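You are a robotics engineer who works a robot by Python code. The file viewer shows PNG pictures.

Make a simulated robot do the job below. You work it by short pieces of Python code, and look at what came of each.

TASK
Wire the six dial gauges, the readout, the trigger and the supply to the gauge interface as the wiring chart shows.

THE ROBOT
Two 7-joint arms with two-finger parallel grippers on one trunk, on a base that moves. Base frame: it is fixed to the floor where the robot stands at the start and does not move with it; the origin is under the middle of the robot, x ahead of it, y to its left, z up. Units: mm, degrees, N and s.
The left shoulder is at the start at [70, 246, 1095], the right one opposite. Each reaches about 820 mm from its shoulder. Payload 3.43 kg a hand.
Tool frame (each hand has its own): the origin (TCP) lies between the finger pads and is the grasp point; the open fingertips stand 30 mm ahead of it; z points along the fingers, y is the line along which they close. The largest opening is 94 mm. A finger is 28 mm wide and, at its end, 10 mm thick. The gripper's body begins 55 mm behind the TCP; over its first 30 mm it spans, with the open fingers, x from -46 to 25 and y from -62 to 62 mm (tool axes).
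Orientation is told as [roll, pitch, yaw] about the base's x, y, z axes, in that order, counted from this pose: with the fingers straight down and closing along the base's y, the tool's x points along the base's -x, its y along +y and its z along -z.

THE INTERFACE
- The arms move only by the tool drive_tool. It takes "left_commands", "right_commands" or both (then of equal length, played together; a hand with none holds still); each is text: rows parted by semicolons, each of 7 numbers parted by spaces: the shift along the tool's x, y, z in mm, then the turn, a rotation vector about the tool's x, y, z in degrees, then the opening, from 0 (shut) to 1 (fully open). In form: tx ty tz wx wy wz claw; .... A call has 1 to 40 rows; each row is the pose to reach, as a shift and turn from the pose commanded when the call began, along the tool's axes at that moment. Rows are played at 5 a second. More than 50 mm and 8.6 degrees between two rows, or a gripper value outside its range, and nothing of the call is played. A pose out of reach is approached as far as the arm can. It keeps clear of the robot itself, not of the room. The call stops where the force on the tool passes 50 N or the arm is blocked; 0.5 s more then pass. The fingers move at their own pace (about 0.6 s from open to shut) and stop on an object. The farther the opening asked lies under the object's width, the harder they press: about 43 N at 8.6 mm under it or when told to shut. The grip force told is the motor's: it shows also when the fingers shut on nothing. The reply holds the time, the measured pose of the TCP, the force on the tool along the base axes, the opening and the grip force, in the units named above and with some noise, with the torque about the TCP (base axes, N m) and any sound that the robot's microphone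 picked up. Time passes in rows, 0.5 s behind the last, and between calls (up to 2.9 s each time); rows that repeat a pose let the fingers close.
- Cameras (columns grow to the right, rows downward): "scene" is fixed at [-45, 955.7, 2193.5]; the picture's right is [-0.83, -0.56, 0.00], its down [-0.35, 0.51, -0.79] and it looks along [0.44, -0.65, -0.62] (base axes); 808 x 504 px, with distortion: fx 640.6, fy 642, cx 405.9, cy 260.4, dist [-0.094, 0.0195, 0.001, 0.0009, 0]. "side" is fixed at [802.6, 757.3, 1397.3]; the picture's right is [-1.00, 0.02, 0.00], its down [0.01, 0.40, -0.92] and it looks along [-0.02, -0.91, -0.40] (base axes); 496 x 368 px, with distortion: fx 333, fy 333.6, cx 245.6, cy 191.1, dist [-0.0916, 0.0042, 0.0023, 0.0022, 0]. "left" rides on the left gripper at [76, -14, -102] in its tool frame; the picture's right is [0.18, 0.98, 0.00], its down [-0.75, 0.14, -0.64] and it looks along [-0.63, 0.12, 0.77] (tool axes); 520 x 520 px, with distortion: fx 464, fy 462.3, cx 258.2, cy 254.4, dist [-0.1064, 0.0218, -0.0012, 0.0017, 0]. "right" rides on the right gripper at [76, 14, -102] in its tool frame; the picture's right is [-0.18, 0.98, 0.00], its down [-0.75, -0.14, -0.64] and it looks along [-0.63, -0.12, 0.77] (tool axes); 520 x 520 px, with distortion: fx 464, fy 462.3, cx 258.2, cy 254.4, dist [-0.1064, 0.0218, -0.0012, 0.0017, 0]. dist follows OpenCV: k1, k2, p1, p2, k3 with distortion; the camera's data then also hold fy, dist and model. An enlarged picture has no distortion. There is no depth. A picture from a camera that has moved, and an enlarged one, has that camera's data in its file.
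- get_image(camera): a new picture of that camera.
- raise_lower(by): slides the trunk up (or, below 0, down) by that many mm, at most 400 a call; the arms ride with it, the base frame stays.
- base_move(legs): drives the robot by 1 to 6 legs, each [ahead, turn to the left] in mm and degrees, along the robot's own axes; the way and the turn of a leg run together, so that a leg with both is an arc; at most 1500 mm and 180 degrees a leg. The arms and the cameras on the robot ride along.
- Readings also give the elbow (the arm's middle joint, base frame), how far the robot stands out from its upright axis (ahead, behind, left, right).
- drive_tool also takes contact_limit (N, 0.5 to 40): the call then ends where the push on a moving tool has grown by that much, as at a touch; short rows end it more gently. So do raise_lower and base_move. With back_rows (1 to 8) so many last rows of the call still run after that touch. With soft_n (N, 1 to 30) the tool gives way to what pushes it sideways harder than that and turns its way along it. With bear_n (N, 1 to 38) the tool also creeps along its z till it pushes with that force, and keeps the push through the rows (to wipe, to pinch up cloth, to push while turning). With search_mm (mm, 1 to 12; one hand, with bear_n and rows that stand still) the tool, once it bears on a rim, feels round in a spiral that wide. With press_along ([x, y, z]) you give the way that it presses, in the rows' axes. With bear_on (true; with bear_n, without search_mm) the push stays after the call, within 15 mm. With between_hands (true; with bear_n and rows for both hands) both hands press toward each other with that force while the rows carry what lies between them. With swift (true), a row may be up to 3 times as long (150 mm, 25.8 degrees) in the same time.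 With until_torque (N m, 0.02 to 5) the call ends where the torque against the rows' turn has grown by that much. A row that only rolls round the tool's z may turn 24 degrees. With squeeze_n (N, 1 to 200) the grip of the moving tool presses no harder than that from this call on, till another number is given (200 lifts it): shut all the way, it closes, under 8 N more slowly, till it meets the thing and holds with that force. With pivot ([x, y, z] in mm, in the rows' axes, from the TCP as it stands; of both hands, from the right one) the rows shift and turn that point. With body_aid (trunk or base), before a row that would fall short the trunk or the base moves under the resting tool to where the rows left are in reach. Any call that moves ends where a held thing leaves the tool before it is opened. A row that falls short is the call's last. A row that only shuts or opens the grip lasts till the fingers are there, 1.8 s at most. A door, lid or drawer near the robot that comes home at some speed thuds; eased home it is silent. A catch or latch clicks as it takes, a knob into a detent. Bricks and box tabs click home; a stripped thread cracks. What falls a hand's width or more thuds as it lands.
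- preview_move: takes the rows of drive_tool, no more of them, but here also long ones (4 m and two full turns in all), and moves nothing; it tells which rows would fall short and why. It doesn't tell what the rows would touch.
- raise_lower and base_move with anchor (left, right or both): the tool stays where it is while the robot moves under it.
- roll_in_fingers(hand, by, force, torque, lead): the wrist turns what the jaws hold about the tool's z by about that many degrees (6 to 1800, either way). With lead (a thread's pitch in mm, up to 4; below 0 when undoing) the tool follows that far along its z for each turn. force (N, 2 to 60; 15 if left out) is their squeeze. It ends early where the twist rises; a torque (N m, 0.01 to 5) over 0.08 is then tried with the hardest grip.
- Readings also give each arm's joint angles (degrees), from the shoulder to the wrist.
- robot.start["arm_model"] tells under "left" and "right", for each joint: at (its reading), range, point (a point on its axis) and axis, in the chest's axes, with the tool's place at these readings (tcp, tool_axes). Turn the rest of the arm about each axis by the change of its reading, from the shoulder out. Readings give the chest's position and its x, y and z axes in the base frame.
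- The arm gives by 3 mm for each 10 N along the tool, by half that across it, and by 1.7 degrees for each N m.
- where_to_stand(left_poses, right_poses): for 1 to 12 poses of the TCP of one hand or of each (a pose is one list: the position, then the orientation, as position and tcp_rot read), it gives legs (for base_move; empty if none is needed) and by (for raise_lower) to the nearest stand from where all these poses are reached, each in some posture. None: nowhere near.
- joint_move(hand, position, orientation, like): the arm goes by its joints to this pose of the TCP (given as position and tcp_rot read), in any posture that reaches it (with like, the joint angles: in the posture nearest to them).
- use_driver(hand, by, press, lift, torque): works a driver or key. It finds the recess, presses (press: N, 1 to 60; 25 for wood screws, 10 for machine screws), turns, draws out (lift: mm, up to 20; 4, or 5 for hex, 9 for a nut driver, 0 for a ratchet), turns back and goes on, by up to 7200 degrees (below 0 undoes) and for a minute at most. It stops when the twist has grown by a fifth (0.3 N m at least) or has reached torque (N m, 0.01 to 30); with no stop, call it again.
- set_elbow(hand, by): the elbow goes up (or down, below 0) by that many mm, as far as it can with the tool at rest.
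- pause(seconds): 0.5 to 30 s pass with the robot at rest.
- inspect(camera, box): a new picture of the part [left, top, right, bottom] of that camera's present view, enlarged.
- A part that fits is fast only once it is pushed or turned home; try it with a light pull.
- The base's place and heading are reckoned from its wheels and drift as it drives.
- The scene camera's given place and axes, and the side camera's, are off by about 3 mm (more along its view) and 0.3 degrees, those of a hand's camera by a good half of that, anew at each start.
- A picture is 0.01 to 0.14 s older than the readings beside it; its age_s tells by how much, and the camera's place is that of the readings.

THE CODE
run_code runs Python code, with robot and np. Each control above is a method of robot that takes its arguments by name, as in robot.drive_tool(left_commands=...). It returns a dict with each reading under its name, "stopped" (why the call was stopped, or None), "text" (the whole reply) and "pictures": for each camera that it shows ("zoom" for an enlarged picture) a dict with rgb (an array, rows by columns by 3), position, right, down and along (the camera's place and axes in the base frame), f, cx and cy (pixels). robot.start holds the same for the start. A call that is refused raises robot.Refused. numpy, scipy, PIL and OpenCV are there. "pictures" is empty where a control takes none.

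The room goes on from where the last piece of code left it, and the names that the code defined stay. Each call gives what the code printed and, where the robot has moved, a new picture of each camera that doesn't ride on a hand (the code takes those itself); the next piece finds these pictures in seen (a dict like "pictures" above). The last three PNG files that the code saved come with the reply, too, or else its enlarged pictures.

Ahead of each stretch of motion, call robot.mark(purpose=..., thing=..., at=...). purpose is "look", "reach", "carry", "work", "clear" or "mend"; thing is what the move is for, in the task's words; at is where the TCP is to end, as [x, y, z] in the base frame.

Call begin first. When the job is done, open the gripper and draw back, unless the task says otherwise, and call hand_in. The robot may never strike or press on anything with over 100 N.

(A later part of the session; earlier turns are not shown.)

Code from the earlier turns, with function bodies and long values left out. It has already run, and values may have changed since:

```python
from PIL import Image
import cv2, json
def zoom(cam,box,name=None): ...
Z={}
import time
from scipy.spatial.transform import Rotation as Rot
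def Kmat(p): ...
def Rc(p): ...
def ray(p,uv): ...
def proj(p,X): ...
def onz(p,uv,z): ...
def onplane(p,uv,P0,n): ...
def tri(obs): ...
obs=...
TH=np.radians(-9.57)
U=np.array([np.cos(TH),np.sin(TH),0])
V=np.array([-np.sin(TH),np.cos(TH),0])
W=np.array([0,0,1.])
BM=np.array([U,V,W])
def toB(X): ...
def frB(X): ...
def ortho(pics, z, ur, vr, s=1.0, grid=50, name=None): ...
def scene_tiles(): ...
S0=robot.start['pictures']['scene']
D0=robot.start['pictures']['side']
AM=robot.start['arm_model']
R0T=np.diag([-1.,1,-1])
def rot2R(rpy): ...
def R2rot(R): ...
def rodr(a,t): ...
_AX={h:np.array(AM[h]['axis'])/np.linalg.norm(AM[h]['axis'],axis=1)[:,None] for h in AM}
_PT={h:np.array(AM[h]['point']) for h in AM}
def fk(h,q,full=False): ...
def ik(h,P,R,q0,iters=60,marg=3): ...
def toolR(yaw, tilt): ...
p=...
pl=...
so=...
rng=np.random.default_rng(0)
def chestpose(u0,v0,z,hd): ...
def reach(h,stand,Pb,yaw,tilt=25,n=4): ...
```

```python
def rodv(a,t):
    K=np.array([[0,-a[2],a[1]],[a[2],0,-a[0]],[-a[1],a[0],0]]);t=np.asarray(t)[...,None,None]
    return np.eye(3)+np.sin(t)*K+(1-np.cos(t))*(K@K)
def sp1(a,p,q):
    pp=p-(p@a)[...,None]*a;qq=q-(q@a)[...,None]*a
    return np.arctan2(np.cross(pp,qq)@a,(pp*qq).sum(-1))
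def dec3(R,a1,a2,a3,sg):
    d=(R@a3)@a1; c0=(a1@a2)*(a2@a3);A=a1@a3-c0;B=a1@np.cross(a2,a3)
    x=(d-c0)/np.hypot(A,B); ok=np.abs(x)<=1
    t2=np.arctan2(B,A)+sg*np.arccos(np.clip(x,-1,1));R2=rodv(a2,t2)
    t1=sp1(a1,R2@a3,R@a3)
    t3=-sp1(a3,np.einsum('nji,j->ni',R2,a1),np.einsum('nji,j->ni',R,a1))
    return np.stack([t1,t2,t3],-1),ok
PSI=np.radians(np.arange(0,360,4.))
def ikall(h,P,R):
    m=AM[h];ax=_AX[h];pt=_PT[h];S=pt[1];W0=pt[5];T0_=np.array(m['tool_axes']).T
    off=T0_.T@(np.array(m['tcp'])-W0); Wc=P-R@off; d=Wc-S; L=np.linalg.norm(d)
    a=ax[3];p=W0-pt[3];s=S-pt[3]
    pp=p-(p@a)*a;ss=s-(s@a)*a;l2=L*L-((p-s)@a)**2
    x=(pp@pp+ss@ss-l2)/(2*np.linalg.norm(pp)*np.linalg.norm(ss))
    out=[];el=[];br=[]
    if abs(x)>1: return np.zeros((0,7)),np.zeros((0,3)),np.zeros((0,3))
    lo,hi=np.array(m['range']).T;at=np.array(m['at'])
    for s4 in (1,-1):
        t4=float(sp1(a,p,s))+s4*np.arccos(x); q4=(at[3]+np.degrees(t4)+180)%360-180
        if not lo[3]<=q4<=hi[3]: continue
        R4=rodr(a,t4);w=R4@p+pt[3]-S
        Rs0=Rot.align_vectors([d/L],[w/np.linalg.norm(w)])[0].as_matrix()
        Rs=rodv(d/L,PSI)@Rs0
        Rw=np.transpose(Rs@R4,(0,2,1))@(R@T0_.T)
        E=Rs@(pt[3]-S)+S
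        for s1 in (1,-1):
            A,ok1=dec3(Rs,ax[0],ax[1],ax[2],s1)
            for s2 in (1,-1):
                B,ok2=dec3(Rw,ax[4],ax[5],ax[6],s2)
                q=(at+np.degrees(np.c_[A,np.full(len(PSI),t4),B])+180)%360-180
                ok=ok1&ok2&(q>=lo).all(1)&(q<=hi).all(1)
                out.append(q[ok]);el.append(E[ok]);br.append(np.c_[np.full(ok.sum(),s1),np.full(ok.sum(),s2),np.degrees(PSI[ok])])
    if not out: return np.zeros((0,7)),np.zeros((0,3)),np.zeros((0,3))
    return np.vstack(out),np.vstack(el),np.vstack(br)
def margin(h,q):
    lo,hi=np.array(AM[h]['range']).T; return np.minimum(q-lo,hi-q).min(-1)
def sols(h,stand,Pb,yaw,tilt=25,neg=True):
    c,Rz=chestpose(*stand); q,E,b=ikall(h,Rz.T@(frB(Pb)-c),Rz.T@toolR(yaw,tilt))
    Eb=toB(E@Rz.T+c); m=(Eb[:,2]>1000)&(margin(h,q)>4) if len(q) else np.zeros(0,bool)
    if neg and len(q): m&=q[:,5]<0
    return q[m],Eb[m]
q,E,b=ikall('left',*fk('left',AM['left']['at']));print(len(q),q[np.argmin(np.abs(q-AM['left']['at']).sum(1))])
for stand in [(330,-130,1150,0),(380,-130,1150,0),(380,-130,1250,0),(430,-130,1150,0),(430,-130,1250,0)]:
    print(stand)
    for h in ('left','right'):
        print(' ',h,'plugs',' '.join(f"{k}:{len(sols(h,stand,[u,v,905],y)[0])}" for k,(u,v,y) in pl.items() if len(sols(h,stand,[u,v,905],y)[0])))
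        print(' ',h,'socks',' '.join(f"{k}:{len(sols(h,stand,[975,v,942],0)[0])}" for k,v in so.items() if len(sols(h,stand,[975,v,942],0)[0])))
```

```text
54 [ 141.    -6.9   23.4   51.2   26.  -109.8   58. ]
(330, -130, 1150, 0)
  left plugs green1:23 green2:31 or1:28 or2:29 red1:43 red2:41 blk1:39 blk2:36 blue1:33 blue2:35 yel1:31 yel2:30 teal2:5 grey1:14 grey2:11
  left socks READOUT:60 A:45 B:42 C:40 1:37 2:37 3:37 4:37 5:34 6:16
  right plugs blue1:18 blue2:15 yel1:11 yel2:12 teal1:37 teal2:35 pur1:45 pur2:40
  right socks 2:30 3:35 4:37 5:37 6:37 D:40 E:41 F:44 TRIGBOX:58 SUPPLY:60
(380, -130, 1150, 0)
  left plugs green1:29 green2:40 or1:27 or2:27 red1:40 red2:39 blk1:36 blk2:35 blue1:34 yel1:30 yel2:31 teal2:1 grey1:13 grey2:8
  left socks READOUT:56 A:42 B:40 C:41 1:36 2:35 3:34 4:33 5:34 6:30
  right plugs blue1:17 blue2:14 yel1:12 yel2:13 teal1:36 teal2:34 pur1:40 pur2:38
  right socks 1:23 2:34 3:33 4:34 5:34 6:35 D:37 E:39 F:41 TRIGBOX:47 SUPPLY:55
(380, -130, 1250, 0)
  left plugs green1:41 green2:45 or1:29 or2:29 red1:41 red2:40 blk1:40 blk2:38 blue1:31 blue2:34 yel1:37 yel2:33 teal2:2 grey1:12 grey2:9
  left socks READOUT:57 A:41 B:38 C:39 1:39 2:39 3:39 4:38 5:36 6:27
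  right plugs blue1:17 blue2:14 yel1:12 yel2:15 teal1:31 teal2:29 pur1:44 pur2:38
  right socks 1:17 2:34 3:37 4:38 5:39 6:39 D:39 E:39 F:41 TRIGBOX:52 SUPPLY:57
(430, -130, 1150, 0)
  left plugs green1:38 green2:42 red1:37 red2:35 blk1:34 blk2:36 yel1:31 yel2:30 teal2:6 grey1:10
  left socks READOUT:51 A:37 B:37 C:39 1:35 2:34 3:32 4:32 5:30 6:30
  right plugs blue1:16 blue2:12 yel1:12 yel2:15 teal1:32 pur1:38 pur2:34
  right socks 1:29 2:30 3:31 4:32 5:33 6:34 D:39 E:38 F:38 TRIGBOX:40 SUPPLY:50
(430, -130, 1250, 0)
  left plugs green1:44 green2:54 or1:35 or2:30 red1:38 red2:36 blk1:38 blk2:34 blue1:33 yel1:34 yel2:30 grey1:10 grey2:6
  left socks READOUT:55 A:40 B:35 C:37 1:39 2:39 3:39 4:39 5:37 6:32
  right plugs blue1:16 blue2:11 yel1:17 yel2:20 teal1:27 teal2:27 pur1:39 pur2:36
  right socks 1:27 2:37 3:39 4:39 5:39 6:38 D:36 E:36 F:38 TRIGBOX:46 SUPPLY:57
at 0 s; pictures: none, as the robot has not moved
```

```python
sz={k:918 for k in so}; so.update({'DATA':-20,'TRIG':-119,'POWER':-219}); sz.update({'DATA':977,'TRIG':977,'POWER':977})
jobs={'green':('C','5'),'or':('E','6'),'red':('A','3'),'blk':('SUPPLY','POWER'),'blue':('B','1'),'yel':('D','2'),'teal':('TRIGBOX','TRIG'),'grey':('READOUT','DATA'),'pur':('F','4')}
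def qual(h,stand,Pb,yaw):
    q,E=sols(h,stand,Pb,yaw)
    if not len(q): return 0
    m=(E[:,1]>-740)
    if not m.any(): return 0
    q=q[m]; return float(np.minimum(margin(h,q),q[:,3]-15).max())
def score(stand,verbose=False):
    res=[]
    for c,(s1,s2) in jobs.items():
        qp={h:min(qual(h,stand,[pl[c+i][0],pl[c+i][1],905],pl[c+i][2]) for i in '12') for h in AM}
        for s in (s1,s2):
            b=max((min(qp[h],qual(h,stand,[975,so[s],sz[s]+24],0)) if qp[h]>0 else 0,h) for h in AM)
            res.append((round(b[0]),c,s,b[1]))
    if verbose: print(res)
    v=np.array([r[0] for r in res]); return np.minimum(v,25).mean()+v.min()
out=[];t=time.time()
for u0 in (330,380,430):
  for v0 in (-100,-50,0):
    for hd in (0,12,24):
      for z in (1170,1250):
        out.append((round(score((u0,v0,z,hd)),1),(u0,v0,z,hd)))
out.sort(reverse=True);print(out[:12],time.time()-t)
for o in out[:3]: score(o[1],True)
```

```text
[(np.float64(15.4), (330, -50, 1170, 12)), (np.float64(15.3), (330, 0, 1250, 12)), (np.float64(15.3), (330, 0, 1170, 12)), (np.float64(15.0), (330, -50, 1250, 12)), (np.float64(14.7), (380, 0, 1250, 12)), (np.float64(14.7), (380, -100, 1250, 0)), (np.float64(14.5), (380, 0, 1250, 0)), (np.float64(14.5), (330, 0, 1170, 0)), (np.float64(14.3), (380, -50, 1250, 24)), (np.float64(14.3), (380, -50, 1250, 12)), (np.float64(14.3), (380, -100, 1250, 24)), (np.float64(14.3), (330, -100, 1250, 0))] 17.237167596817017
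[(33, 'green', 'C', 'left'), (0, 'green', '5', 'right'), (14, 'or', 'E', 'right'), (14, 'or', '6', 'right'), (46, 'red', 'A', 'left'), (0, 'red', '3', 'right'), (21, 'blk', 'SUPPLY', 'right'), (21, 'blk', 'POWER', 'right'), (24, 'blue', 'B', 'left'), (26, 'blue', '1', 'right'), (18, 'yel', 'D', 'right'), (18, 'yel', '2', 'right'), (11, 'teal', 'TRIGBOX', 'right'), (11, 'teal', 'TRIG', 'right'), (0, 'grey', 'READOUT', 'right'), (0, 'grey', 'DATA', 'right'), (50, 'pur', 'F', 'right'), (49, 'pur', '4', 'right')]
[(24, 'green', 'C', 'left'), (0, 'green', '5', 'right'), (23, 'or', 'E', 'right'), (23, 'or', '6', 'right'), (36, 'red', 'A', 'left'), (0, 'red', '3', 'right'), (0, 'blk', 'SUPPLY', 'right'), (22, 'blk', 'POWER', 'right'), (31, 'blue', 'B', 'left'), (24, 'blue', '1', 'right'), (10, 'yel', 'D', 'right'), (10, 'yel', '2', 'right'), (20, 'teal', 'TRIGBOX', 'right'), (20, 'teal', 'TRIG', 'right'), (0, 'grey', 'READOUT', 'right'), (0, 'grey', 'DATA', 'right'), (50, 'pur', 'F', 'right'), (50, 'pur', '4', 'right')]
[(27, 'green', 'C', 'left'), (0, 'green', '5', 'right'), (25, 'or', 'E', 'right'), (25, 'or', '6', 'right'), (40, 'red', 'A', 'left'), (0, 'red', '3', 'right'), (0, 'blk', 'SUPPLY', 'right'), (24, 'blk', 'POWER', 'right'), (30, 'blue', 'B', 'left'), (17, 'blue', '1', 'right'), (17, 'yel', 'D', 'right'), (17, 'yel', '2', 'right'), (13, 'teal', 'TRIGBOX', 'right'), (13, 'teal', 'TRIG', 'right'), (0, 'grey', 'READOUT', 'right'), (0, 'grey', 'DATA', 'right'), (44, 'pur', 'F', 'right'), (44, 'pur', '4', 'right')]
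at 0 s; pictures: none, as the robot has not moved
```

```python
Z['gl']=zoom('left',[280,115,380,215],'a.png')
Z['gs']=zoom('scene',[275,360,410,444],'b.png')
Z['gd']=zoom('side',[240,255,323,317],'c.png')
```

```text
at 0 s; pictures: a.png, b.png, c.png
```

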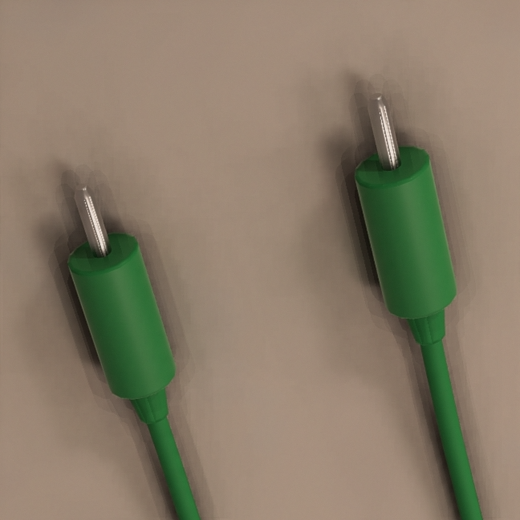

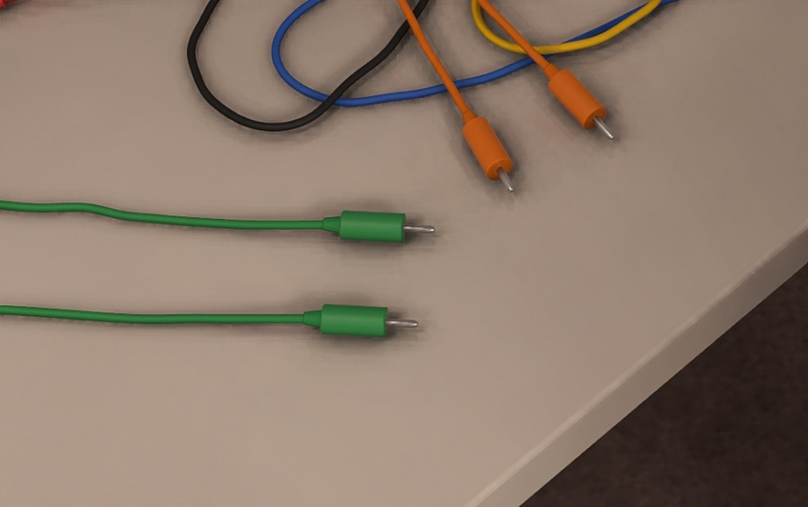

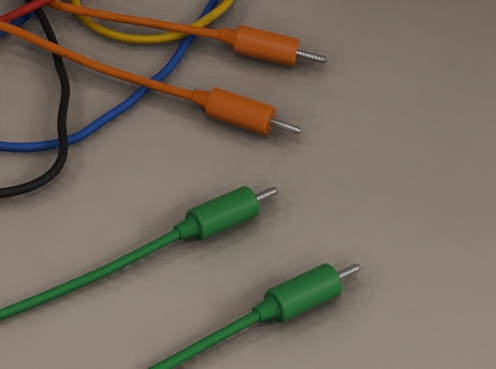

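```python
o={'tip1':[(Z['gl'],(84,187)),(Z['gs'],(435,230)),(Z['gd'],(278,190))],
'tip2':[(Z['gl'],(378,95)),(Z['gs'],(418,324)),(Z['gd'],(360,267))],
'sh1':[(Z['gl'],(103,252)),(Z['gs'],(404,228))],
'sh2':[(Z['gl'],(392,166)),(Z['gs'],(387,322))],
'rel1':[(Z['gl'],(155,420)),(Z['gs'],(324,224)),(Z['gd'],(177,233))],
'rel2':[(Z['gl'],(431,341)),(Z['gs'],(304,318)),(Z['gd'],(255,314))],
}
for k,v in o.items():
    print(k,toB(tri(v)[0]),tri(v)[1], toB(tri(v[:2])[0]), toB(tri(v[1:])[0]) if len(v)>2 else '')
for a,b,n in [((435,230),(404,228),'pin'),((404,228),(340,225),'body'),((340,225),(324,224),'relief')]:
    print(n,np.linalg.norm(onz(Z['gs'],a,880)-onz(Z['gs'],b,880)))
d=np.linalg.norm(tri(o['sh2'])[0]-Z['gl']['position']); print('dia',75.5*d/Z['gl']['f']*0.97, d, Z['gl']['f'])
d=np.linalg.norm(tri(o['sh2'])[0]-Z['gs']['position']); print('dia',31*d/Z['gs']['f'])
for k,v in dict(tip=[(357,105)],sh=[(296,118)],back=[(133,165)],w1=[(285,92)],w2=[(308,186)],m1=[(346,80)],m2=[(361,140)]).items(): print(k,toB(onz(Z['usb'],v[0],882)))
```

```text
tip1 [659.1 244.6 869.3] [3.1, 4.3, 1.8] [662.5 244.4 864.1] [657.9 251.  876.1]
tip2 [626.3 284.7 869.1] [3.1, 4.2, 1.7] [628.7 284.9 865.3] [625.5 290.5 875.8]
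sh1 [673.7 252.9 863.4] [3.2, 3.2] [673.7 252.9 863.4] 
sh2 [639.6 293.4 865. ] [3.0, 3.0] [639.6 293.4 865. ] 
rel1 [698.2 275.9 869. ] [2.6, 4.0, 2.1] [702.3 276.1 863.3] [696.1 282.3 876.2]
rel2 [665.4 316.2 869. ] [2.6, 3.8, 1.9] [668.3 316.8 864.5] [664.  321.7 875.8]
pin 13.770952243795918
body 28.374013875209034
relief 7.123458755406817
dia 13.491018534141467 433.7352787415319 2354.5
dia 13.9090661281604
tip [ 562.8 -218.   882. ]
sh [ 564.8 -227.1  882. ]
back [ 572.4 -251.7  882. ]
w1 [ 560.4 -229.1  882. ]
w2 [ 576.7 -224.3  882. ]
m1 [ 558.6 -220.1  882. ]
m2 [ 568.8 -216.8  882. ]
at 0 s; pictures: none, as the robot has not moved
```

```python
def table(stand):
    print(stand)
    for h in ('left','right'):
        a=[(k,qual(h,stand,[u,v,897],y)) for k,(u,v,y) in pl.items()]
        b=[(k,qual(h,stand,[975,v,sz[k]+16],0)) for k,v in so.items()]
        print('  ',h[0],' '.join(f"{k}:{x:.0f}" for k,x in a if x>0),'|',' '.join(f"{k}:{x:.0f}" for k,x in b if x>0))
for st in [(370,-70,1195,-12),(370,-70,1195,0),(370,-70,1195,12),(370,-70,1195,24),(340,-70,1195,-12),(340,-70,1195,0),(340,-70,1195,12),(340,-70,1195,24)]: table(st)
```

```text
(370, -70, 1195, -12)
   l green1:15 green2:15 or1:8 or2:7 red1:42 red2:35 blk1:48 blk2:30 blue1:8 yel1:38 yel2:27 grey1:14 grey2:9 | READOUT:40 A:39 B:36 C:37 1:42 2:48 3:52 4:43 5:33 6:22 DATA:43 TRIG:48 POWER:28
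   r blue1:18 blue2:14 yel1:8 yel2:10 teal1:34 teal2:26 grey1:7 pur1:48 pur2:63 | 2:11 3:21 4:29 5:37 6:44 D:56 E:63 F:55 TRIGBOX:41 SUPPLY:11 DATA:6 TRIG:26 POWER:42
(370, -70, 1195, 0)
   l green1:22 green2:20 or1:17 or2:17 red1:53 red2:45 blk1:53 blk2:43 blue1:18 blue2:7 yel1:42 yel2:39 | READOUT:60 A:51 B:48 C:50 1:50 2:41 3:32 4:22 5:11 DATA:46 TRIG:28 POWER:5
   r blk2:13 blue1:30 blue2:26 yel1:13 yel2:18 teal1:22 teal2:15 pur1:64 pur2:50 | 1:22 2:32 3:41 4:50 5:53 6:50 D:48 E:51 F:59 TRIGBOX:58 SUPPLY:38 DATA:28 TRIG:46 POWER:49
(370, -70, 1195, 12)
   l green1:32 green2:29 or1:28 or2:28 red1:55 red2:53 blk1:32 blk2:44 blue1:28 blue2:17 yel1:24 yel2:29 | READOUT:54 A:62 B:54 C:44 1:30 2:21 3:11 DATA:26 TRIG:6
   r or1:10 or2:17 blk1:19 blk2:15 blue1:29 blue2:27 yel1:18 yel2:24 teal1:13 teal2:5 pur1:53 pur2:40 | C:23 1:43 2:52 3:48 4:43 5:39 6:37 D:36 E:40 F:39 TRIGBOX:55 SUPPLY:50 DATA:48 TRIG:43 POWER:35
(370, -70, 1195, 24)
   l green1:44 green2:40 or1:41 or2:41 red1:31 red2:42 blk1:5 blk2:25 blue1:33 blue2:27 yel1:6 yel2:14 | READOUT:30 A:39 B:32 C:22 1:7
   r or1:28 or2:34 red1:7 blk1:23 blk2:16 blue1:19 blue2:18 yel1:22 yel2:15 teal1:6 pur1:42 pur2:34 | B:25 C:44 1:47 2:40 3:34 4:30 5:27 6:26 D:27 E:33 F:42 TRIGBOX:52 SUPPLY:53 DATA:41 TRIG:30 POWER:24
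(340, -70, 1195, -12)
   l green1:21 green2:19 or1:13 or2:13 red1:49 red2:42 blk1:56 blk2:37 blue1:12 yel1:44 yel2:32 teal2:5 grey1:15 grey2:11 | READOUT:57 A:47 B:43 C:44 1:50 2:55 3:50 4:41 5:30 6:18 DATA:50 TRIG:46 POWER:25
   r blue1:17 blue2:15 yel1:9 yel2:7 teal1:41 teal2:32 grey1:12 pur1:34 pur2:56 | 3:15 4:24 5:32 6:39 D:50 E:52 F:44 TRIGBOX:26 TRIG:21 POWER:37
(340, -70, 1195, 0)
   l green1:28 green2:26 or1:23 or2:23 red1:57 red2:52 blk1:49 blk2:50 blue1:23 blue2:12 yel1:39 yel2:43 | READOUT:60 A:59 B:57 C:58 1:46 2:38 3:28 4:18 DATA:43 TRIG:24
   r blk2:10 blue1:30 blue2:26 yel1:12 yel2:14 teal1:29 teal2:21 pur1:55 pur2:58 | 1:17 2:28 3:37 4:46 5:54 6:58 D:57 E:60 F:61 TRIGBOX:48 SUPPLY:24 DATA:24 TRIG:43 POWER:57
(340, -70, 1195, 12)
   l green1:39 green2:35 or1:35 or2:35 red1:48 red2:58 blk1:25 blk2:40 blue1:34 blue2:22 yel1:21 yel2:27 | READOUT:42 A:53 B:49 C:39 1:24 2:15 DATA:21
   r or1:9 or2:17 blk1:22 blk2:18 blue1:33 blue2:31 yel1:15 yel2:19 teal1:19 teal2:11 pur1:61 pur2:47 | C:19 1:40 2:50 3:55 4:50 5:46 6:44 D:44 E:48 F:56 TRIGBOX:60 SUPPLY:40 DATA:46 TRIG:50 POWER:43
(340, -70, 1195, 24)
   l green1:52 green2:47 or1:48 or2:47 red1:17 red2:35 blk2:19 blue1:31 blue2:33 yel2:10 | A:27 B:24 C:14
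   r or1:28 or2:35 blk1:25 blk2:19 blue1:22 blue2:20 yel1:19 yel2:19 teal1:11 pur1:47 pur2:39 | B:21 C:43 1:54 2:47 3:41 4:37 5:34 6:32 D:34 E:39 F:44 TRIGBOX:53 SUPPLY:45 DATA:48 TRIG:37 POWER:31
at 0 s; pictures: none, as the robot has not moved
```

```python
from scipy.optimize import fsolve
def arcs(legs,x=0,y=0,h=0):
    for s,t in legs:
        t=np.radians(t); c=s*np.sinc(t/2/np.pi); x+=c*np.cos(h+t/2);y+=c*np.sin(h+t/2);h+=t
    return np.array([x,y,np.degrees(h)])
tg=frB([350,-70,0])
f=lambda p:arcs([[p[0],p[1]],[p[0],-9.57-p[1]]])[:2]-tg[:2]
p=fsolve(f,[180,-30]);legs=[[float(p[0]),float(p[1])],[float(p[0]),float(-9.57-p[1])]];print(legs,arcs(legs))
robot.mark(purpose='reach',thing='purple lead',at=[float(x) for x in frB([875,-402,897])])
ST={}
def upd(r):
    ST.update({k:v for k,v in r.items() if k!='pictures'}); return r
def show(r,h=None):
    s=f"t={r.get('time')} stop={r.get('stopped')}"
    for hh in ([h] if h else ['left','right']):
        s+=f"\n {hh}: B{toB(r[hh+'_position'])} rot{np.array(r[hh+'_tcp_rot'])} F_B{toB(r[hh+'_contact_force'])} w={r[hh+'_gripper_width']} g={r[hh+'_grasp_force']} q={np.round(r[hh+'_joint angles'])} el{toB(r[hh+'_elbow'])}"
    print(s)
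r=upd(robot.raise_lower(by=100));show(r)
r=upd(robot.base_move(legs=legs));show(r);print(r['text'])
```

```text
[[181.04162166740466, -36.95605456365795], [181.04162166740466, 27.38605456365795]] [ 333.5 -127.2   -9.6]
t=1.8 stop=None
 left: B[ 562.5  172.1 1239.6] rot[ 0.1 -0.1 -0.1] F_B[ 0.3 -1.1  0.8] w=94.1 g=0.1 q=[ 141.   -7.   23.   51.   26. -110.   58.] el[ 231.7  242.2 1400.2]
 right: B[ 496.3 -271.4 1151.4] rot[0.  0.1 0.1] F_B[-0.4  0.5  0.2] w=93.9 g=0.1 q=[170.  -0. -17. 108.  24. -73.   2.] el[ 189.  -223.8 1474. ]
t=6.3 stop=None
 left: B[ 926.7    4.3 1239.5] rot[ 0.   0.  -9.7] F_B[-1.3 -0.2  0.2] w=94.1 g=0.0 q=[ 141.   -7.   23.   51.   26. -110.   58.] el[ 613.3  129.9 1399.4]
 right: B[ 786.6 -421.2 1152. ] rot[ 0.   0.  -9.6] F_B[ 1.3 -0.3  0.4] w=93.9 g=0.0 q=[170.  -0. -17. 108.  24. -73.   2.] el[ 493.1 -322.8 1474.3]
time: 6.3
left_position: [914.5, -149.8, 1239.5]
left_tcp_rot: [0.0, 0.0, -9.7]
left_contact_force: [-1.3, 0.0, 0.2]
left_wrist_torque: [0.0, -0.01, -0.01]
left_gripper_width: 94.1
left_grasp_force: 0.0
left_joint angles: [140.9, -7.0, 23.3, 51.1, 26.0, -109.8, 57.9]
left_elbow: [626.4, 26.1, 1399.4]
right_position: [705.6, -546.1, 1152.0]
right_tcp_rot: [0.0, 0.0, -9.6]
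right_contact_force: [1.2, -0.5, 0.4]
right_wrist_torque: [0.03, 0.02, 0.02]
right_gripper_width: 93.9
right_grasp_force: 0.0
right_joint angles: [169.6, -0.3, -17.1, 108.3, 24.1, -72.7, 1.6]
right_elbow: [432.6, -400.3, 1474.3]
trunk travel left (down, up): [-775.0, 65.0]
robot x, y, heading: [328.5, -128.2, -9.8]
stands out: [643.0, 272.0, 309.0, 412.0]
chest position: [328.7, -125.6, 1194.0]
chest axes: [[0.9856, -0.1693, -0.0006], [0.1693, 0.9856, 0.0], [0.0006, -0.0001, 1.0]]
at 6 s; pictures: scene, side
```

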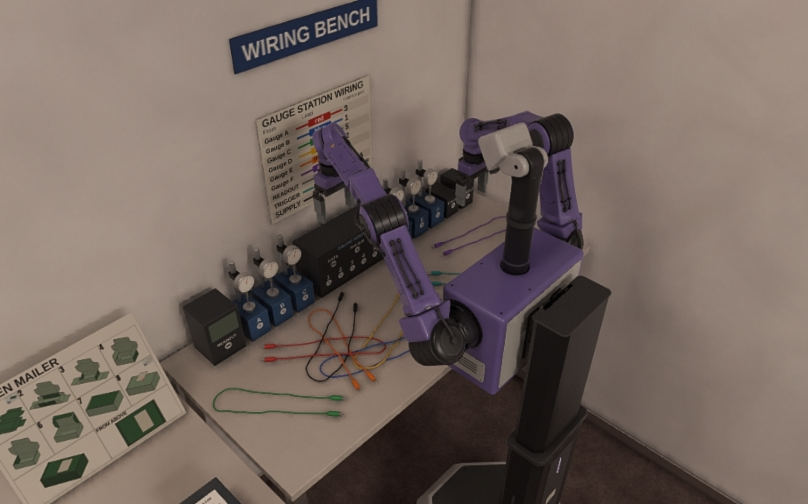

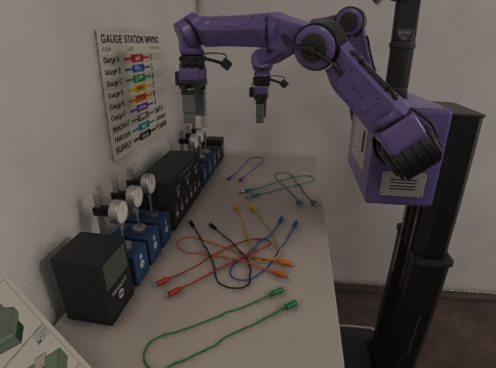

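```python
def hand(h,name=None):
    p=robot.get_image(camera=h)['pictures'][h]
    if name: Image.fromarray(p['rgb']).resize((1040,1040),Image.BICUBIC).save(name)
    return p
L1=hand('left','a.png');R1=hand('right','b.png')
Z['x2']=zoom('scene',[325,295,460,379],'c.png')
print(robot.get_image(camera='right')['text'])
```

```text
taken
at 6 s; pictures: a.png, b.png, c.png
```

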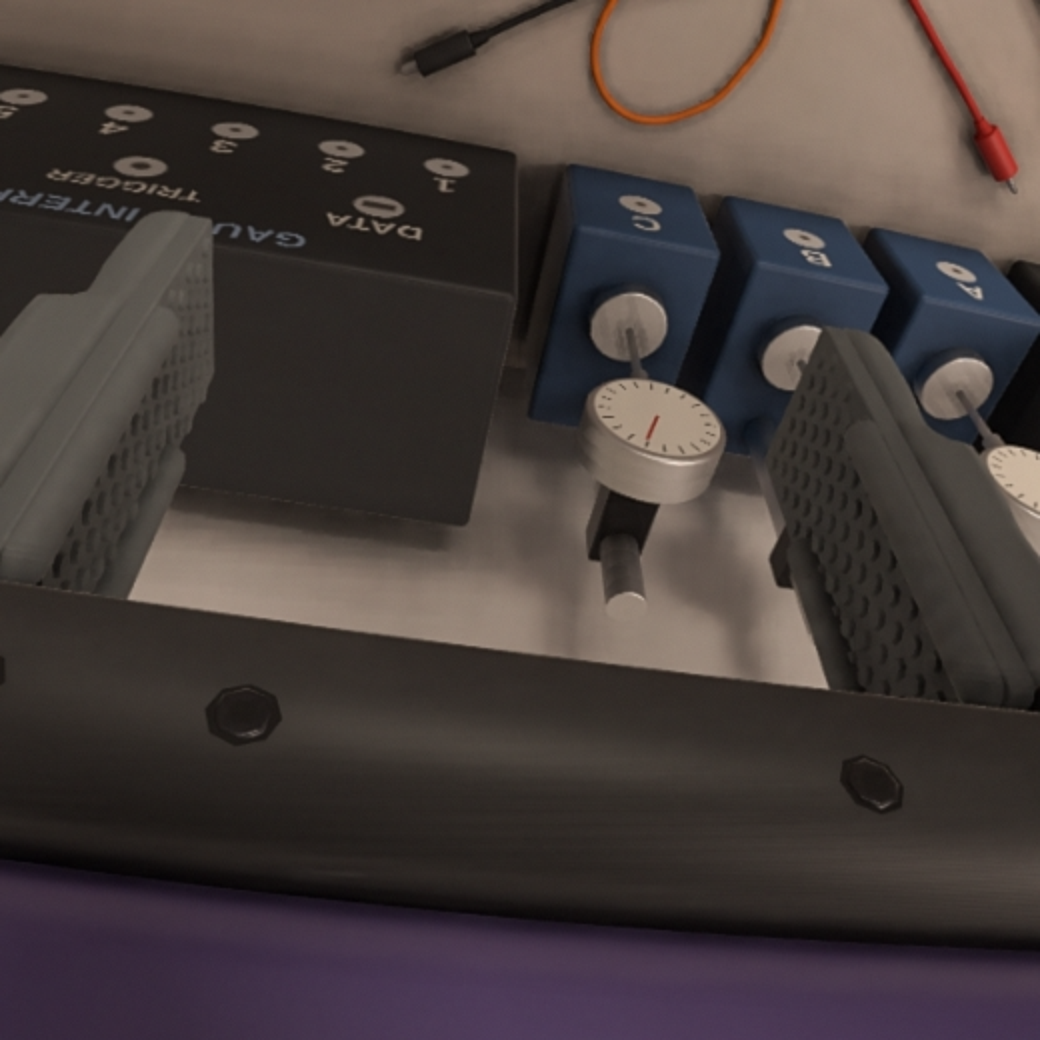

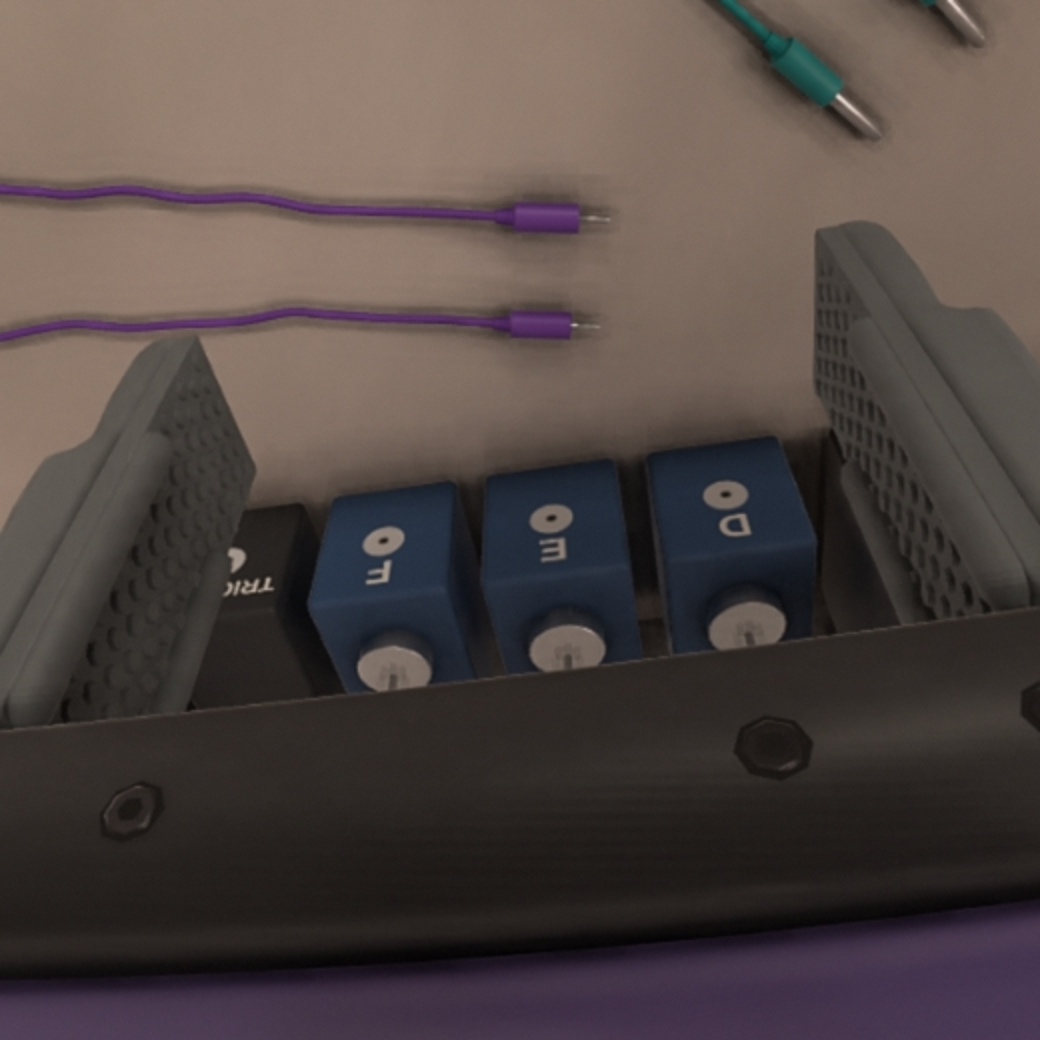

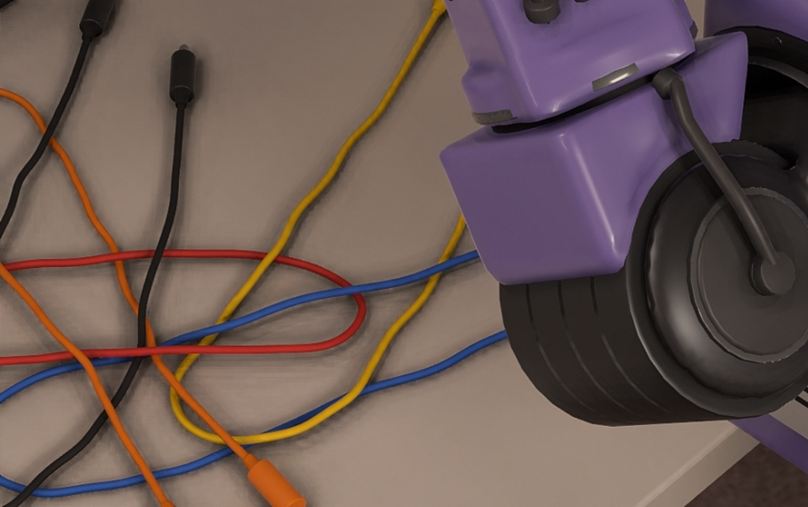

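```python
for i in range(3):
    p=hand('right');print(np.round(p['position'],2),np.round(np.array(p['along'])*1000,1),p['age_s'])
def zoomat(cam,full,X,half=43,name=None):
    uv=proj(full,X);h,w=full['rgb'].shape[:2];hy=half*h/w
    x0=np.clip(uv[0]-half,0,w-2*half);y0=np.clip(uv[1]-hy,0,h-2*hy)
    return zoom(cam,[float(x0),float(y0),float(x0+2*half),float(y0+2*hy)],name)
def rect(p,C,e1,e2,half,s):
    g=np.arange(-half,half+1e-6,1/s);A,B=np.meshgrid(g,g)
    P=C+A.reshape(-1,1)*e1+B.reshape(-1,1)*e2
    uv=proj(p,P).reshape(len(g),len(g),2).astype(np.float32)
    return cv2.remap(np.ascontiguousarray(p['rgb']),uv[...,0],uv[...,1],cv2.INTER_LINEAR),g
def ring(p,X,half=26,s=6):
    im,g=rect(p,X,-V,-W,half,s); gr=cv2.GaussianBlur(im[...,0].astype(np.float32),(0,0),1.0)
    best=None
    from scipy.signal import fftconvolve
    yy,xx=np.mgrid[-14*s:14*s+1,-14*s:14*s+1]/s;rr=np.hypot(xx,yy)
    k=((rr>6.5)&(rr<10)).astype(float);k/=k.sum();k2=((rr>11.3)&(rr<13.5)).astype(float);k-=k2/k2.sum()
    c=fftconvolve(gr,k,'same');m=12*s;c[:m]=c[-m:]=-1e9;c[:,:m]=c[:,-m:]=-1e9
    iy,ix=np.unravel_index(np.argmax(c),c.shape);cx,cy=float(ix),float(iy)
    from scipy.ndimage import map_coordinates
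    for it in range(3):
        th=np.linspace(0,2*np.pi,90,endpoint=False);r=np.arange(8,13.5,.1)*s
        pr=map_coordinates(gr,[cy+np.outer(np.sin(th),r),cx+np.outer(np.cos(th),r)],order=1)
        d=-np.gradient(pr,axis=1);j=d.argmax(1);st=d.max(1)
        px=cx+np.cos(th)*r[j];py=cy+np.sin(th)*r[j];ok=st>0.5*np.percentile(st,75)
        for kk in range(4):
            A=np.c_[2*px,2*py,np.ones(90)];sol=np.linalg.lstsq(A[ok],(px**2+py**2)[ok],rcond=None)[0]
            R_=np.sqrt(sol[2]+sol[0]**2+sol[1]**2);res=np.hypot(px-sol[0],py-sol[1])-R_
            ok&=np.abs(res)<max(2.5*np.std(res[ok]),0.15*s)
        cx,cy=sol[:2]
    Xc=X+(cx/s-half)*(-V)+(cy/s-half)*(-W)
    im=im.copy();cv2.circle(im,(int(round(cx)),int(round(cy))),int(round(R_)),(255,0,0),1)
    return Xc,R_/s,ok.sum(),np.std(res[ok])/s,im
SOCK={k:frB([1006.5,v,sz[k]]) for k,v in so.items()}
OBS=[]
ims=[]
for h,full,ks in (('right',R1,['D','E','F']),('left',L1,['A','B','C','1','2','3','4','TRIG','DATA'])):
    for k in ks:
        p=zoomat(h,full,SOCK[k]); Xc,R_,n,sd,im=ring(p,SOCK[k])
        print(h,k,toB(Xc),round(R_,2),n,round(sd,2)); ims.append(cv2.resize(im,(240,240)))
        OBS.append(dict(h=h,k=k,p={a:b for a,b in p.items() if a!='rgb'},uv=proj(p,Xc),st=1))
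Image.fromarray(np.vstack([np.hstack(ims[i:i+4]) for i in (0,4,8)])).save('a.png')
```

```text
[ 634.3 -521.4 1254.4] [ 602.5 -222.9 -766.3] 0.037
[ 634.3 -521.4 1254.4] [ 602.5 -222.9 -766.3] 0.037
[ 634.3 -521.4 1254.4] [ 602.5 -222.9 -766.3] 0.037
right D [1006.5 -351.4  933.6] 11.23 42 0.83
right E [1006.5 -435.9  932.9] 11.92 39 0.76
right F [1006.5 -519.2  903.7] 12.19 27 0.44
left A [1006.5  247.4  923.4] 9.01 34 1.7
left B [1006.5  167.2  910. ] 10.99 29 1.31
numpy/_core/_methods.py:222: RuntimeWarning: Degrees of freedom <= 0 for slice
  ret = _var(a, axis=axis, dtype=dtype, out=out, ddof=ddof,
numpy/_core/_methods.py:180: RuntimeWarning: invalid value encountered in divide
  arrmean = um.true_divide(arrmean, div, out=arrmean,
numpy/_core/_methods.py:214: RuntimeWarning: invalid value encountered in scalar divide
  ret = ret.dtype.type(ret / rcount)
left C [1006.5  125.   944. ] 0.0 0 nan
left 1 [1006.5   25.9  912.7] 9.93 38 1.62
left 2 [1006.5  -19.   944. ] 0.0 0 nan
left 3 [1006.5 -110.7  934.6] 10.27 49 0.9
left 4 [1006.5  -88.7  909. ] 80.38 24 0.13
left TRIG [1006.5 -120.4  986.6] 9.21 47 1.03
left DATA [1006.5  -29.7  994.2] 9.68 55 0.92
at 6 s; pictures: a.png
```

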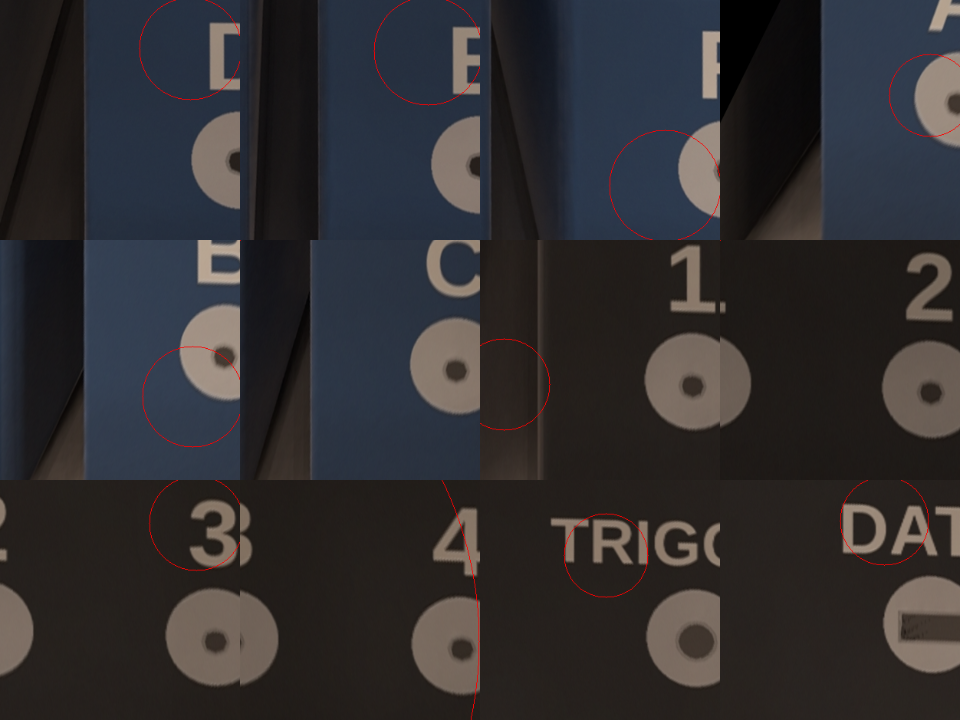

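```python
SOCK={k:frB([1006.5,v-22,sz[k]-7]) for k,v in so.items()}
OBS=[];ims=[]
for h,full,ks in (('right',R1,['D','E','F']),('left',L1,['A','B','C','1','2','3','4','TRIG','DATA'])):
    for k in ks:
        p=zoomat(h,full,SOCK[k]); Xc,R_,n,sd,im=ring(p,SOCK[k])
        print(h,k,toB(Xc),round(R_,2),n,round(sd,2)); ims.append(cv2.resize(im,(240,240)))
        OBS.append(dict(h=h,k=k,p={a:b for a,b in p.items() if a!='rgb'},uv=proj(p,Xc),st=1))
Image.fromarray(np.vstack([np.hstack(ims[i:i+4]) for i in (0,4,8)])).save('a.png')
Z['p1']=zoom('right',[235,90,325,180],'b.png')
```

```text
right D [1006.5 -362.1  909.2] 10.54 90 0.06
right E [1006.5 -447.1  908.2] 10.59 90 0.07
right F [1006.5 -532.8  907.2] 10.64 90 0.06
left A [1006.5  240.8  922.5] 10.13 90 0.15
left B [1006.5  159.8  919.6] 10.23 90 0.13
left C [1006.5   77.8  916.6] 10.31 90 0.13
left 1 [1006.5  -15.2  913.5] 10.44 90 0.13
left 2 [1006.5  -64.7  911.6] 10.49 90 0.14
left 3 [1006.5 -114.6  910. ] 10.56 90 0.13
left 4 [1006.5 -164.9  908.1] 10.62 90 0.15
left TRIG [1006.5 -139.8  968.6] 10.58 90 0.13
left DATA [1006.5  -39.9  971.8] 10.46 90 0.12
at 6 s; pictures: a.png, b.png
```

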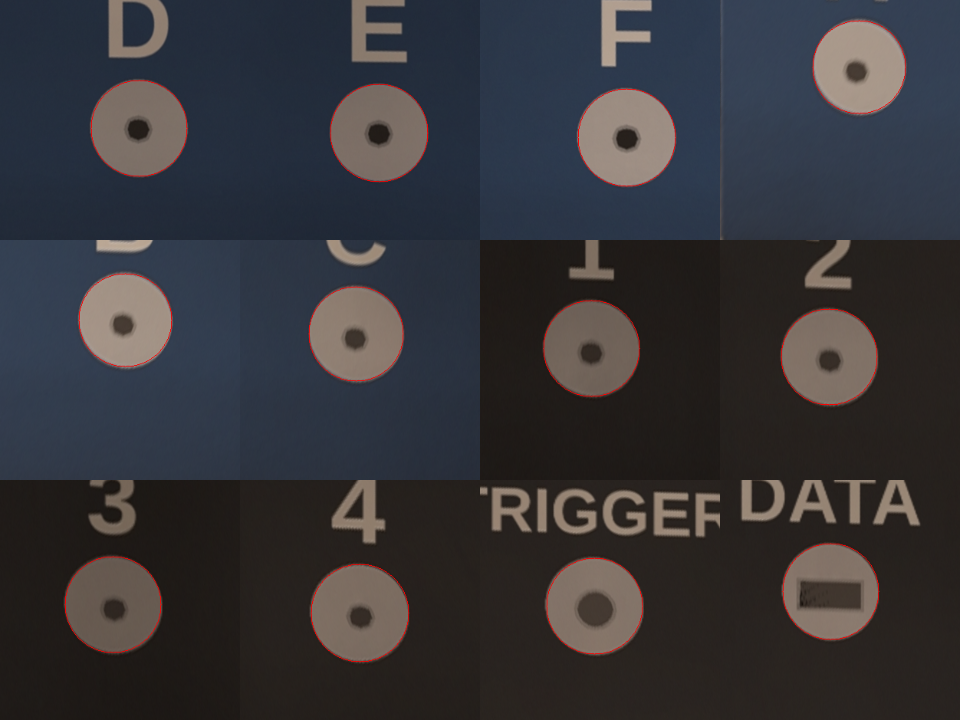

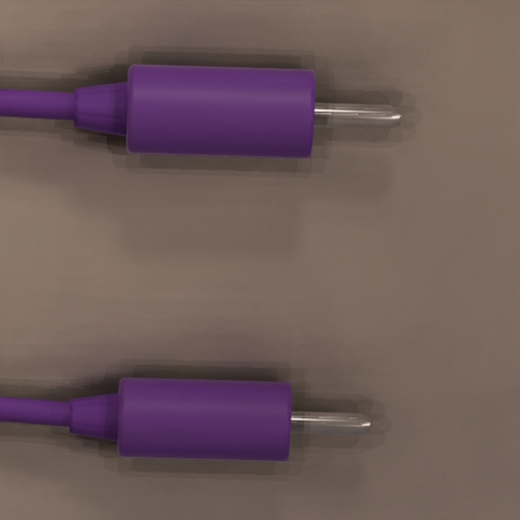

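```python
from scipy.optimize import least_squares
LAY={'READOUT':(500,0),'A':(390,0),'B':(305,0),'C':(220,0),'1':(125,0),'2':(75,0),'3':(25,0),'4':(-25,0),'5':(-75,0),'6':(-125,0),'D':(-220,0),'E':(-305,0),'F':(-390,0),'TRIGBOX':(-475,0),'SUPPLY':(-560,0),'DATA':(100,60),'TRIG':(0,60),'POWER':(-100,60)}
CAL={'left':np.zeros(6),'right':np.zeros(6)}
def corr(p,h,d=None):
    d=CAL[h] if d is None else d
    q=dict(p);R=Rc(p);q['position']=np.array(p['position'])+R.T@d[:3]
    R2=Rot.from_rotvec(np.radians(d[3:])).as_matrix().T@R
    q['right'],q['down'],q['along']=R2; return q
def lay2X(b,k):
    t=np.radians(b[3]);return np.array([b[0]-np.sin(t)*LAY[k][0],b[1]+np.cos(t)*LAY[k][0],b[2]+LAY[k][1]])
b0=np.r_[SOCK['TRIG'][:2],911,-10.3]
def res(x):
    r=[]
    for o in OBS:
        p=corr(o['p'],o['h'],x[4:10] if o['h']=='left' else x[10:16]);oo,d=ray(p,o['uv']);X=lay2X(x[:4],o['k'])
        r+=list(np.cross(X-oo,d)/0.2)
    r+=list(x[4:16]/np.tile([1.7]*3+[.17]*3,2));return np.array(r)
s=least_squares(res,np.r_[b0,np.zeros(12)]);np.set_printoptions(precision=2)
print(s.x,np.sqrt(np.diag(np.linalg.inv(s.jac.T@s.jac))),np.abs(s.fun[:-12]).max()*.2)
for k in LAY: print(k,toB(lay2X(s.x[:4],k)))
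```

```text
[ 970.63 -306.68  907.96  -10.22   -0.72    0.86   -0.15   -0.01    0.     -0.08    0.47   -1.03    0.01    0.09    0.04    0.04] [1.41 1.42 1.32 0.13 1.36 1.4  1.31 0.11 0.11 0.11 1.37 1.39 1.31 0.15 0.15 0.11] 0.04970970152793086
READOUT [1013.79  358.92  907.96]
A [1012.54  248.93  907.96]
B [1011.57  163.94  907.96]
C [1010.61   78.94  907.96]
1 [1009.53  -16.05  907.96]
2 [1008.96  -66.05  907.96]
3 [1008.39 -116.05  907.96]
4 [1007.83 -166.04  907.96]
5 [1007.26 -216.04  907.96]
6 [1006.69 -266.04  907.96]
D [1005.61 -361.03  907.96]
E [1004.65 -446.02  907.96]
F [1003.68 -531.02  907.96]
TRIGBOX [1002.71 -616.01  907.96]
SUPPLY [1001.75 -701.01  907.96]
DATA [1009.25  -41.05  967.96]
TRIG [1008.11 -141.04  967.96]
POWER [1006.97 -241.04  967.96]
at 6 s; pictures: none, as the robot has not moved
```

```python
CAL['left']=s.x[4:10].copy();CAL['right']=s.x[10:16].copy()
def setbench(b):
    global BEN,TH,U,V,BM,BO
    BEN=np.array(b,float);TH=np.radians(b[3]);U=np.array([np.cos(TH),np.sin(TH),0]);V=np.array([-np.sin(TH),np.cos(TH),0]);BM=np.array([U,V,W]);BO=np.array([b[0],b[1],b[2]-45])
def toB(X): return (np.array(X,float)-BO)@BM.T
def frB(X): return np.array(X,float)@BM+BO
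def toBv(X): return np.array(X,float)@BM.T
def frBv(X): return np.array(X,float)@BM
setbench(s.x[:4])
def sockB(k): return np.array([0,LAY[k][0],45+LAY[k][1]],float)
pp=corr(Z['p1'],'right')
PT={}
for n,uv in dict(t2=(401,116),s2=(314,113),b2=(128,109),t1=(371,423),s1=(290,421),b1=(120,417)).items():
    PT[n]=toB(onz(pp,uv,BO[2]+7));print(n,PT[n])
print(np.linalg.norm(PT['t2']-PT['s2']),np.linalg.norm(PT['b2']-PT['s2']),np.linalg.norm(onz(pp,(220,67),BO[2]+7)-onz(pp,(218,155),BO[2]+7)))
Z['ps']=zoom('scene',[400,205,535,289],'a.png')
Z['pd']=zoom('side',[205,145,288,207],'b.png')
Z['tl']=zoom('right',[370,0,500,130],'c.png')
```

```text
t2 [-131.16 -258.17    7.  ]
s2 [-133.94 -271.09    7.  ]
b2 [-139.48 -298.71    7.  ]
t1 [ -80.22 -268.78    7.  ]
s1 [ -82.91 -281.84    7.  ]
b1 [ -88.53 -309.2     7.  ]
13.216793530306427 28.17703918029705 13.717816006465842
at 6 s; pictures: a.png, b.png, c.png
```

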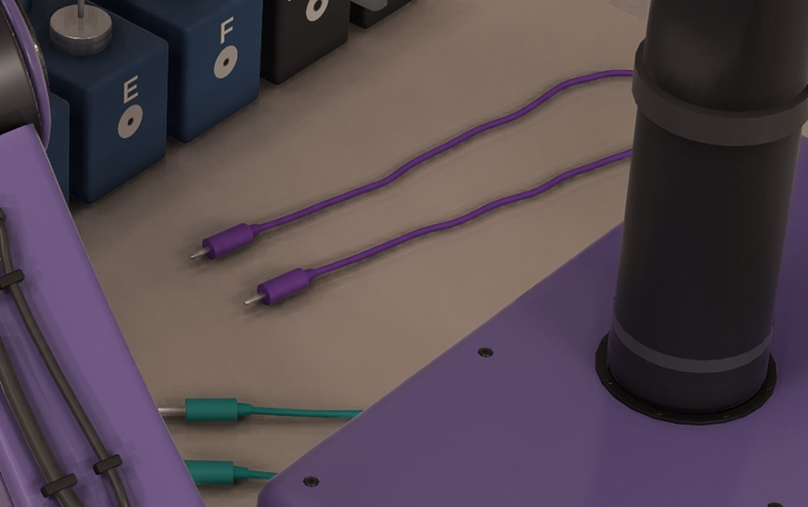

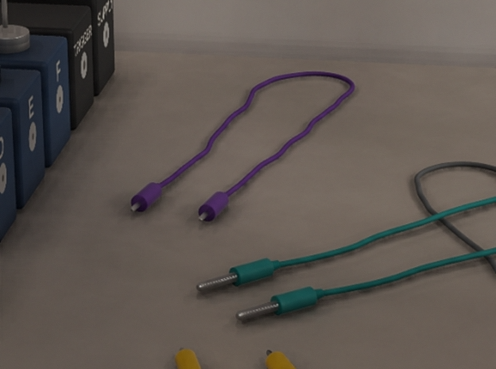

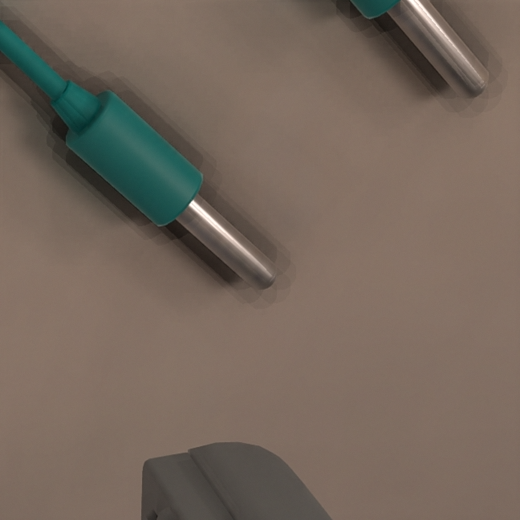

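```python
FO=[]
for k in LAY:
    if k in obs:
        FO.append(('scene',obs[k][0][0],obs[k][0][1],k));FO.append(('side',obs[k][1][0],obs[k][1][1],k))
free={'rt1':obs['redtip1'],'rt2':obs['redtip2'],'g1':o['tip1'][1:] if isinstance(o,dict) and 'tip1' in o else [(Z['gs'],(435,230)),(Z['gd'],(278,190))],'g2':[(Z['gs'],(418,324)),(Z['gd'],(360,267))]}
known=[([(Z['ps'],(190,258)),(Z['pd'],(132,209))],PT['t1']),([(Z['ps'],(244.5,303)),(Z['pd'],(200,218.5))],PT['t2'])]
def b2w(b,X):
    t=np.radians(b[3]);return np.array([b[0]+np.cos(t)*X[0]-np.sin(t)*X[1],b[1]+np.sin(t)*X[0]+np.cos(t)*X[1],b[2]-45+X[2]])
def resF(x):
    b=x[:4];D={'scene':x[4:10],'side':x[10:16]};r=[]
    def add(c,p,uv,X,sg=.4):
        oo,d=ray(corr(p,c,D[c]),uv);r.extend(np.cross(b2w(b,X)-oo,d)/sg)
    for c,p,uv,k in FO: add(c,p,uv,sockB(k))
    for i,(k,ob) in enumerate(free.items()):
        for c,(p,uv) in zip(('scene','side'),ob): add(c,p,uv,[x[17+2*i],x[18+2*i],x[16]])
    for ob,X in known:
        for c,(p,uv) in zip(('scene','side'),ob): add(c,p,uv,X,1.0)
    r.extend(x[4:16]/np.tile([3,3,6,.3,.3,.3],2));return np.array(r)
x0=np.r_[972.7,-285,918,-9.57,np.zeros(12),7,-35,420,-76,450,-350,370,-380,410]
sf=least_squares(resF,x0);print(sf.x,np.abs(sf.fun[:-12]).max())
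BT=sf.x[:4].copy();CAL['scene']=sf.x[4:10].copy();CAL['side']=sf.x[10:16].copy()
def fix(p,cam):
    q=corr(p,cam)
    if cam in('left','right'): return q
    Rt=Rot.from_euler('z',BEN[3]-BT[3],degrees=True).as_matrix()
    q['position']=Rt@(q['position']-BT[:3])+BEN[:3]
    for k in('right','down','along'): q[k]=Rt@q[k]
    return q
def zoomf(cam,box,name=None): return fix(zoom(cam,box,name),cam)
def fullf(cam,name=None):
    p=robot.get_image(camera=cam)['pictures'][cam]
    if name: Image.fromarray(p['rgb']).resize((p['rgb'].shape[1]*2,p['rgb'].shape[0]*2),Image.BICUBIC).save(name)
    return fix(p,cam)
def maps(n1='a.png',n2='b.png',ur=(-480,60),vr=(-660,660),s=1.2):
    T=[fullf('scene')]+[zoomf('scene',b) for b in ([170,310,370,435],[300,290,500,415],[200,250,400,375],[330,220,530,345],[400,180,600,305])]
    if n1: ortho(T,BO[2]*0+6,ur,vr,s=s,name=n1)
    T2=[fullf('side')]+[zoomf('side',b) for b in ([100,250,259,368],[200,250,359,368],[140,190,300,309],[210,190,370,309],[195,140,335,244])]
    if n2: ortho(T2,6,ur,vr,s=s,name=n2)
    return T,T2
T,T2=maps()
for ob,X in known: print(X,toB(tri([(fix(ob[0][0],'scene'),ob[0][1]),(fix(ob[1][0],'side'),ob[1][1])])[0]))
```

```text
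[ 976.1  -298.83  906.6    -9.7     0.73   -0.94   -2.42   -0.09    0.18    0.11   -0.53    1.23   -0.06   -0.06   -0.06   -0.15    6.44  -35.91  422.92
  -77.15  454.06 -354.95  376.21 -387.82  416.22] 1.6330397008867692
[ -80.22 -268.78    7.  ] [ -80.6  -268.19    7.2 ]
[-131.16 -258.17    7.  ] [-131.4  -257.49    7.47]
at 6 s; pictures: a.png, b.png
```

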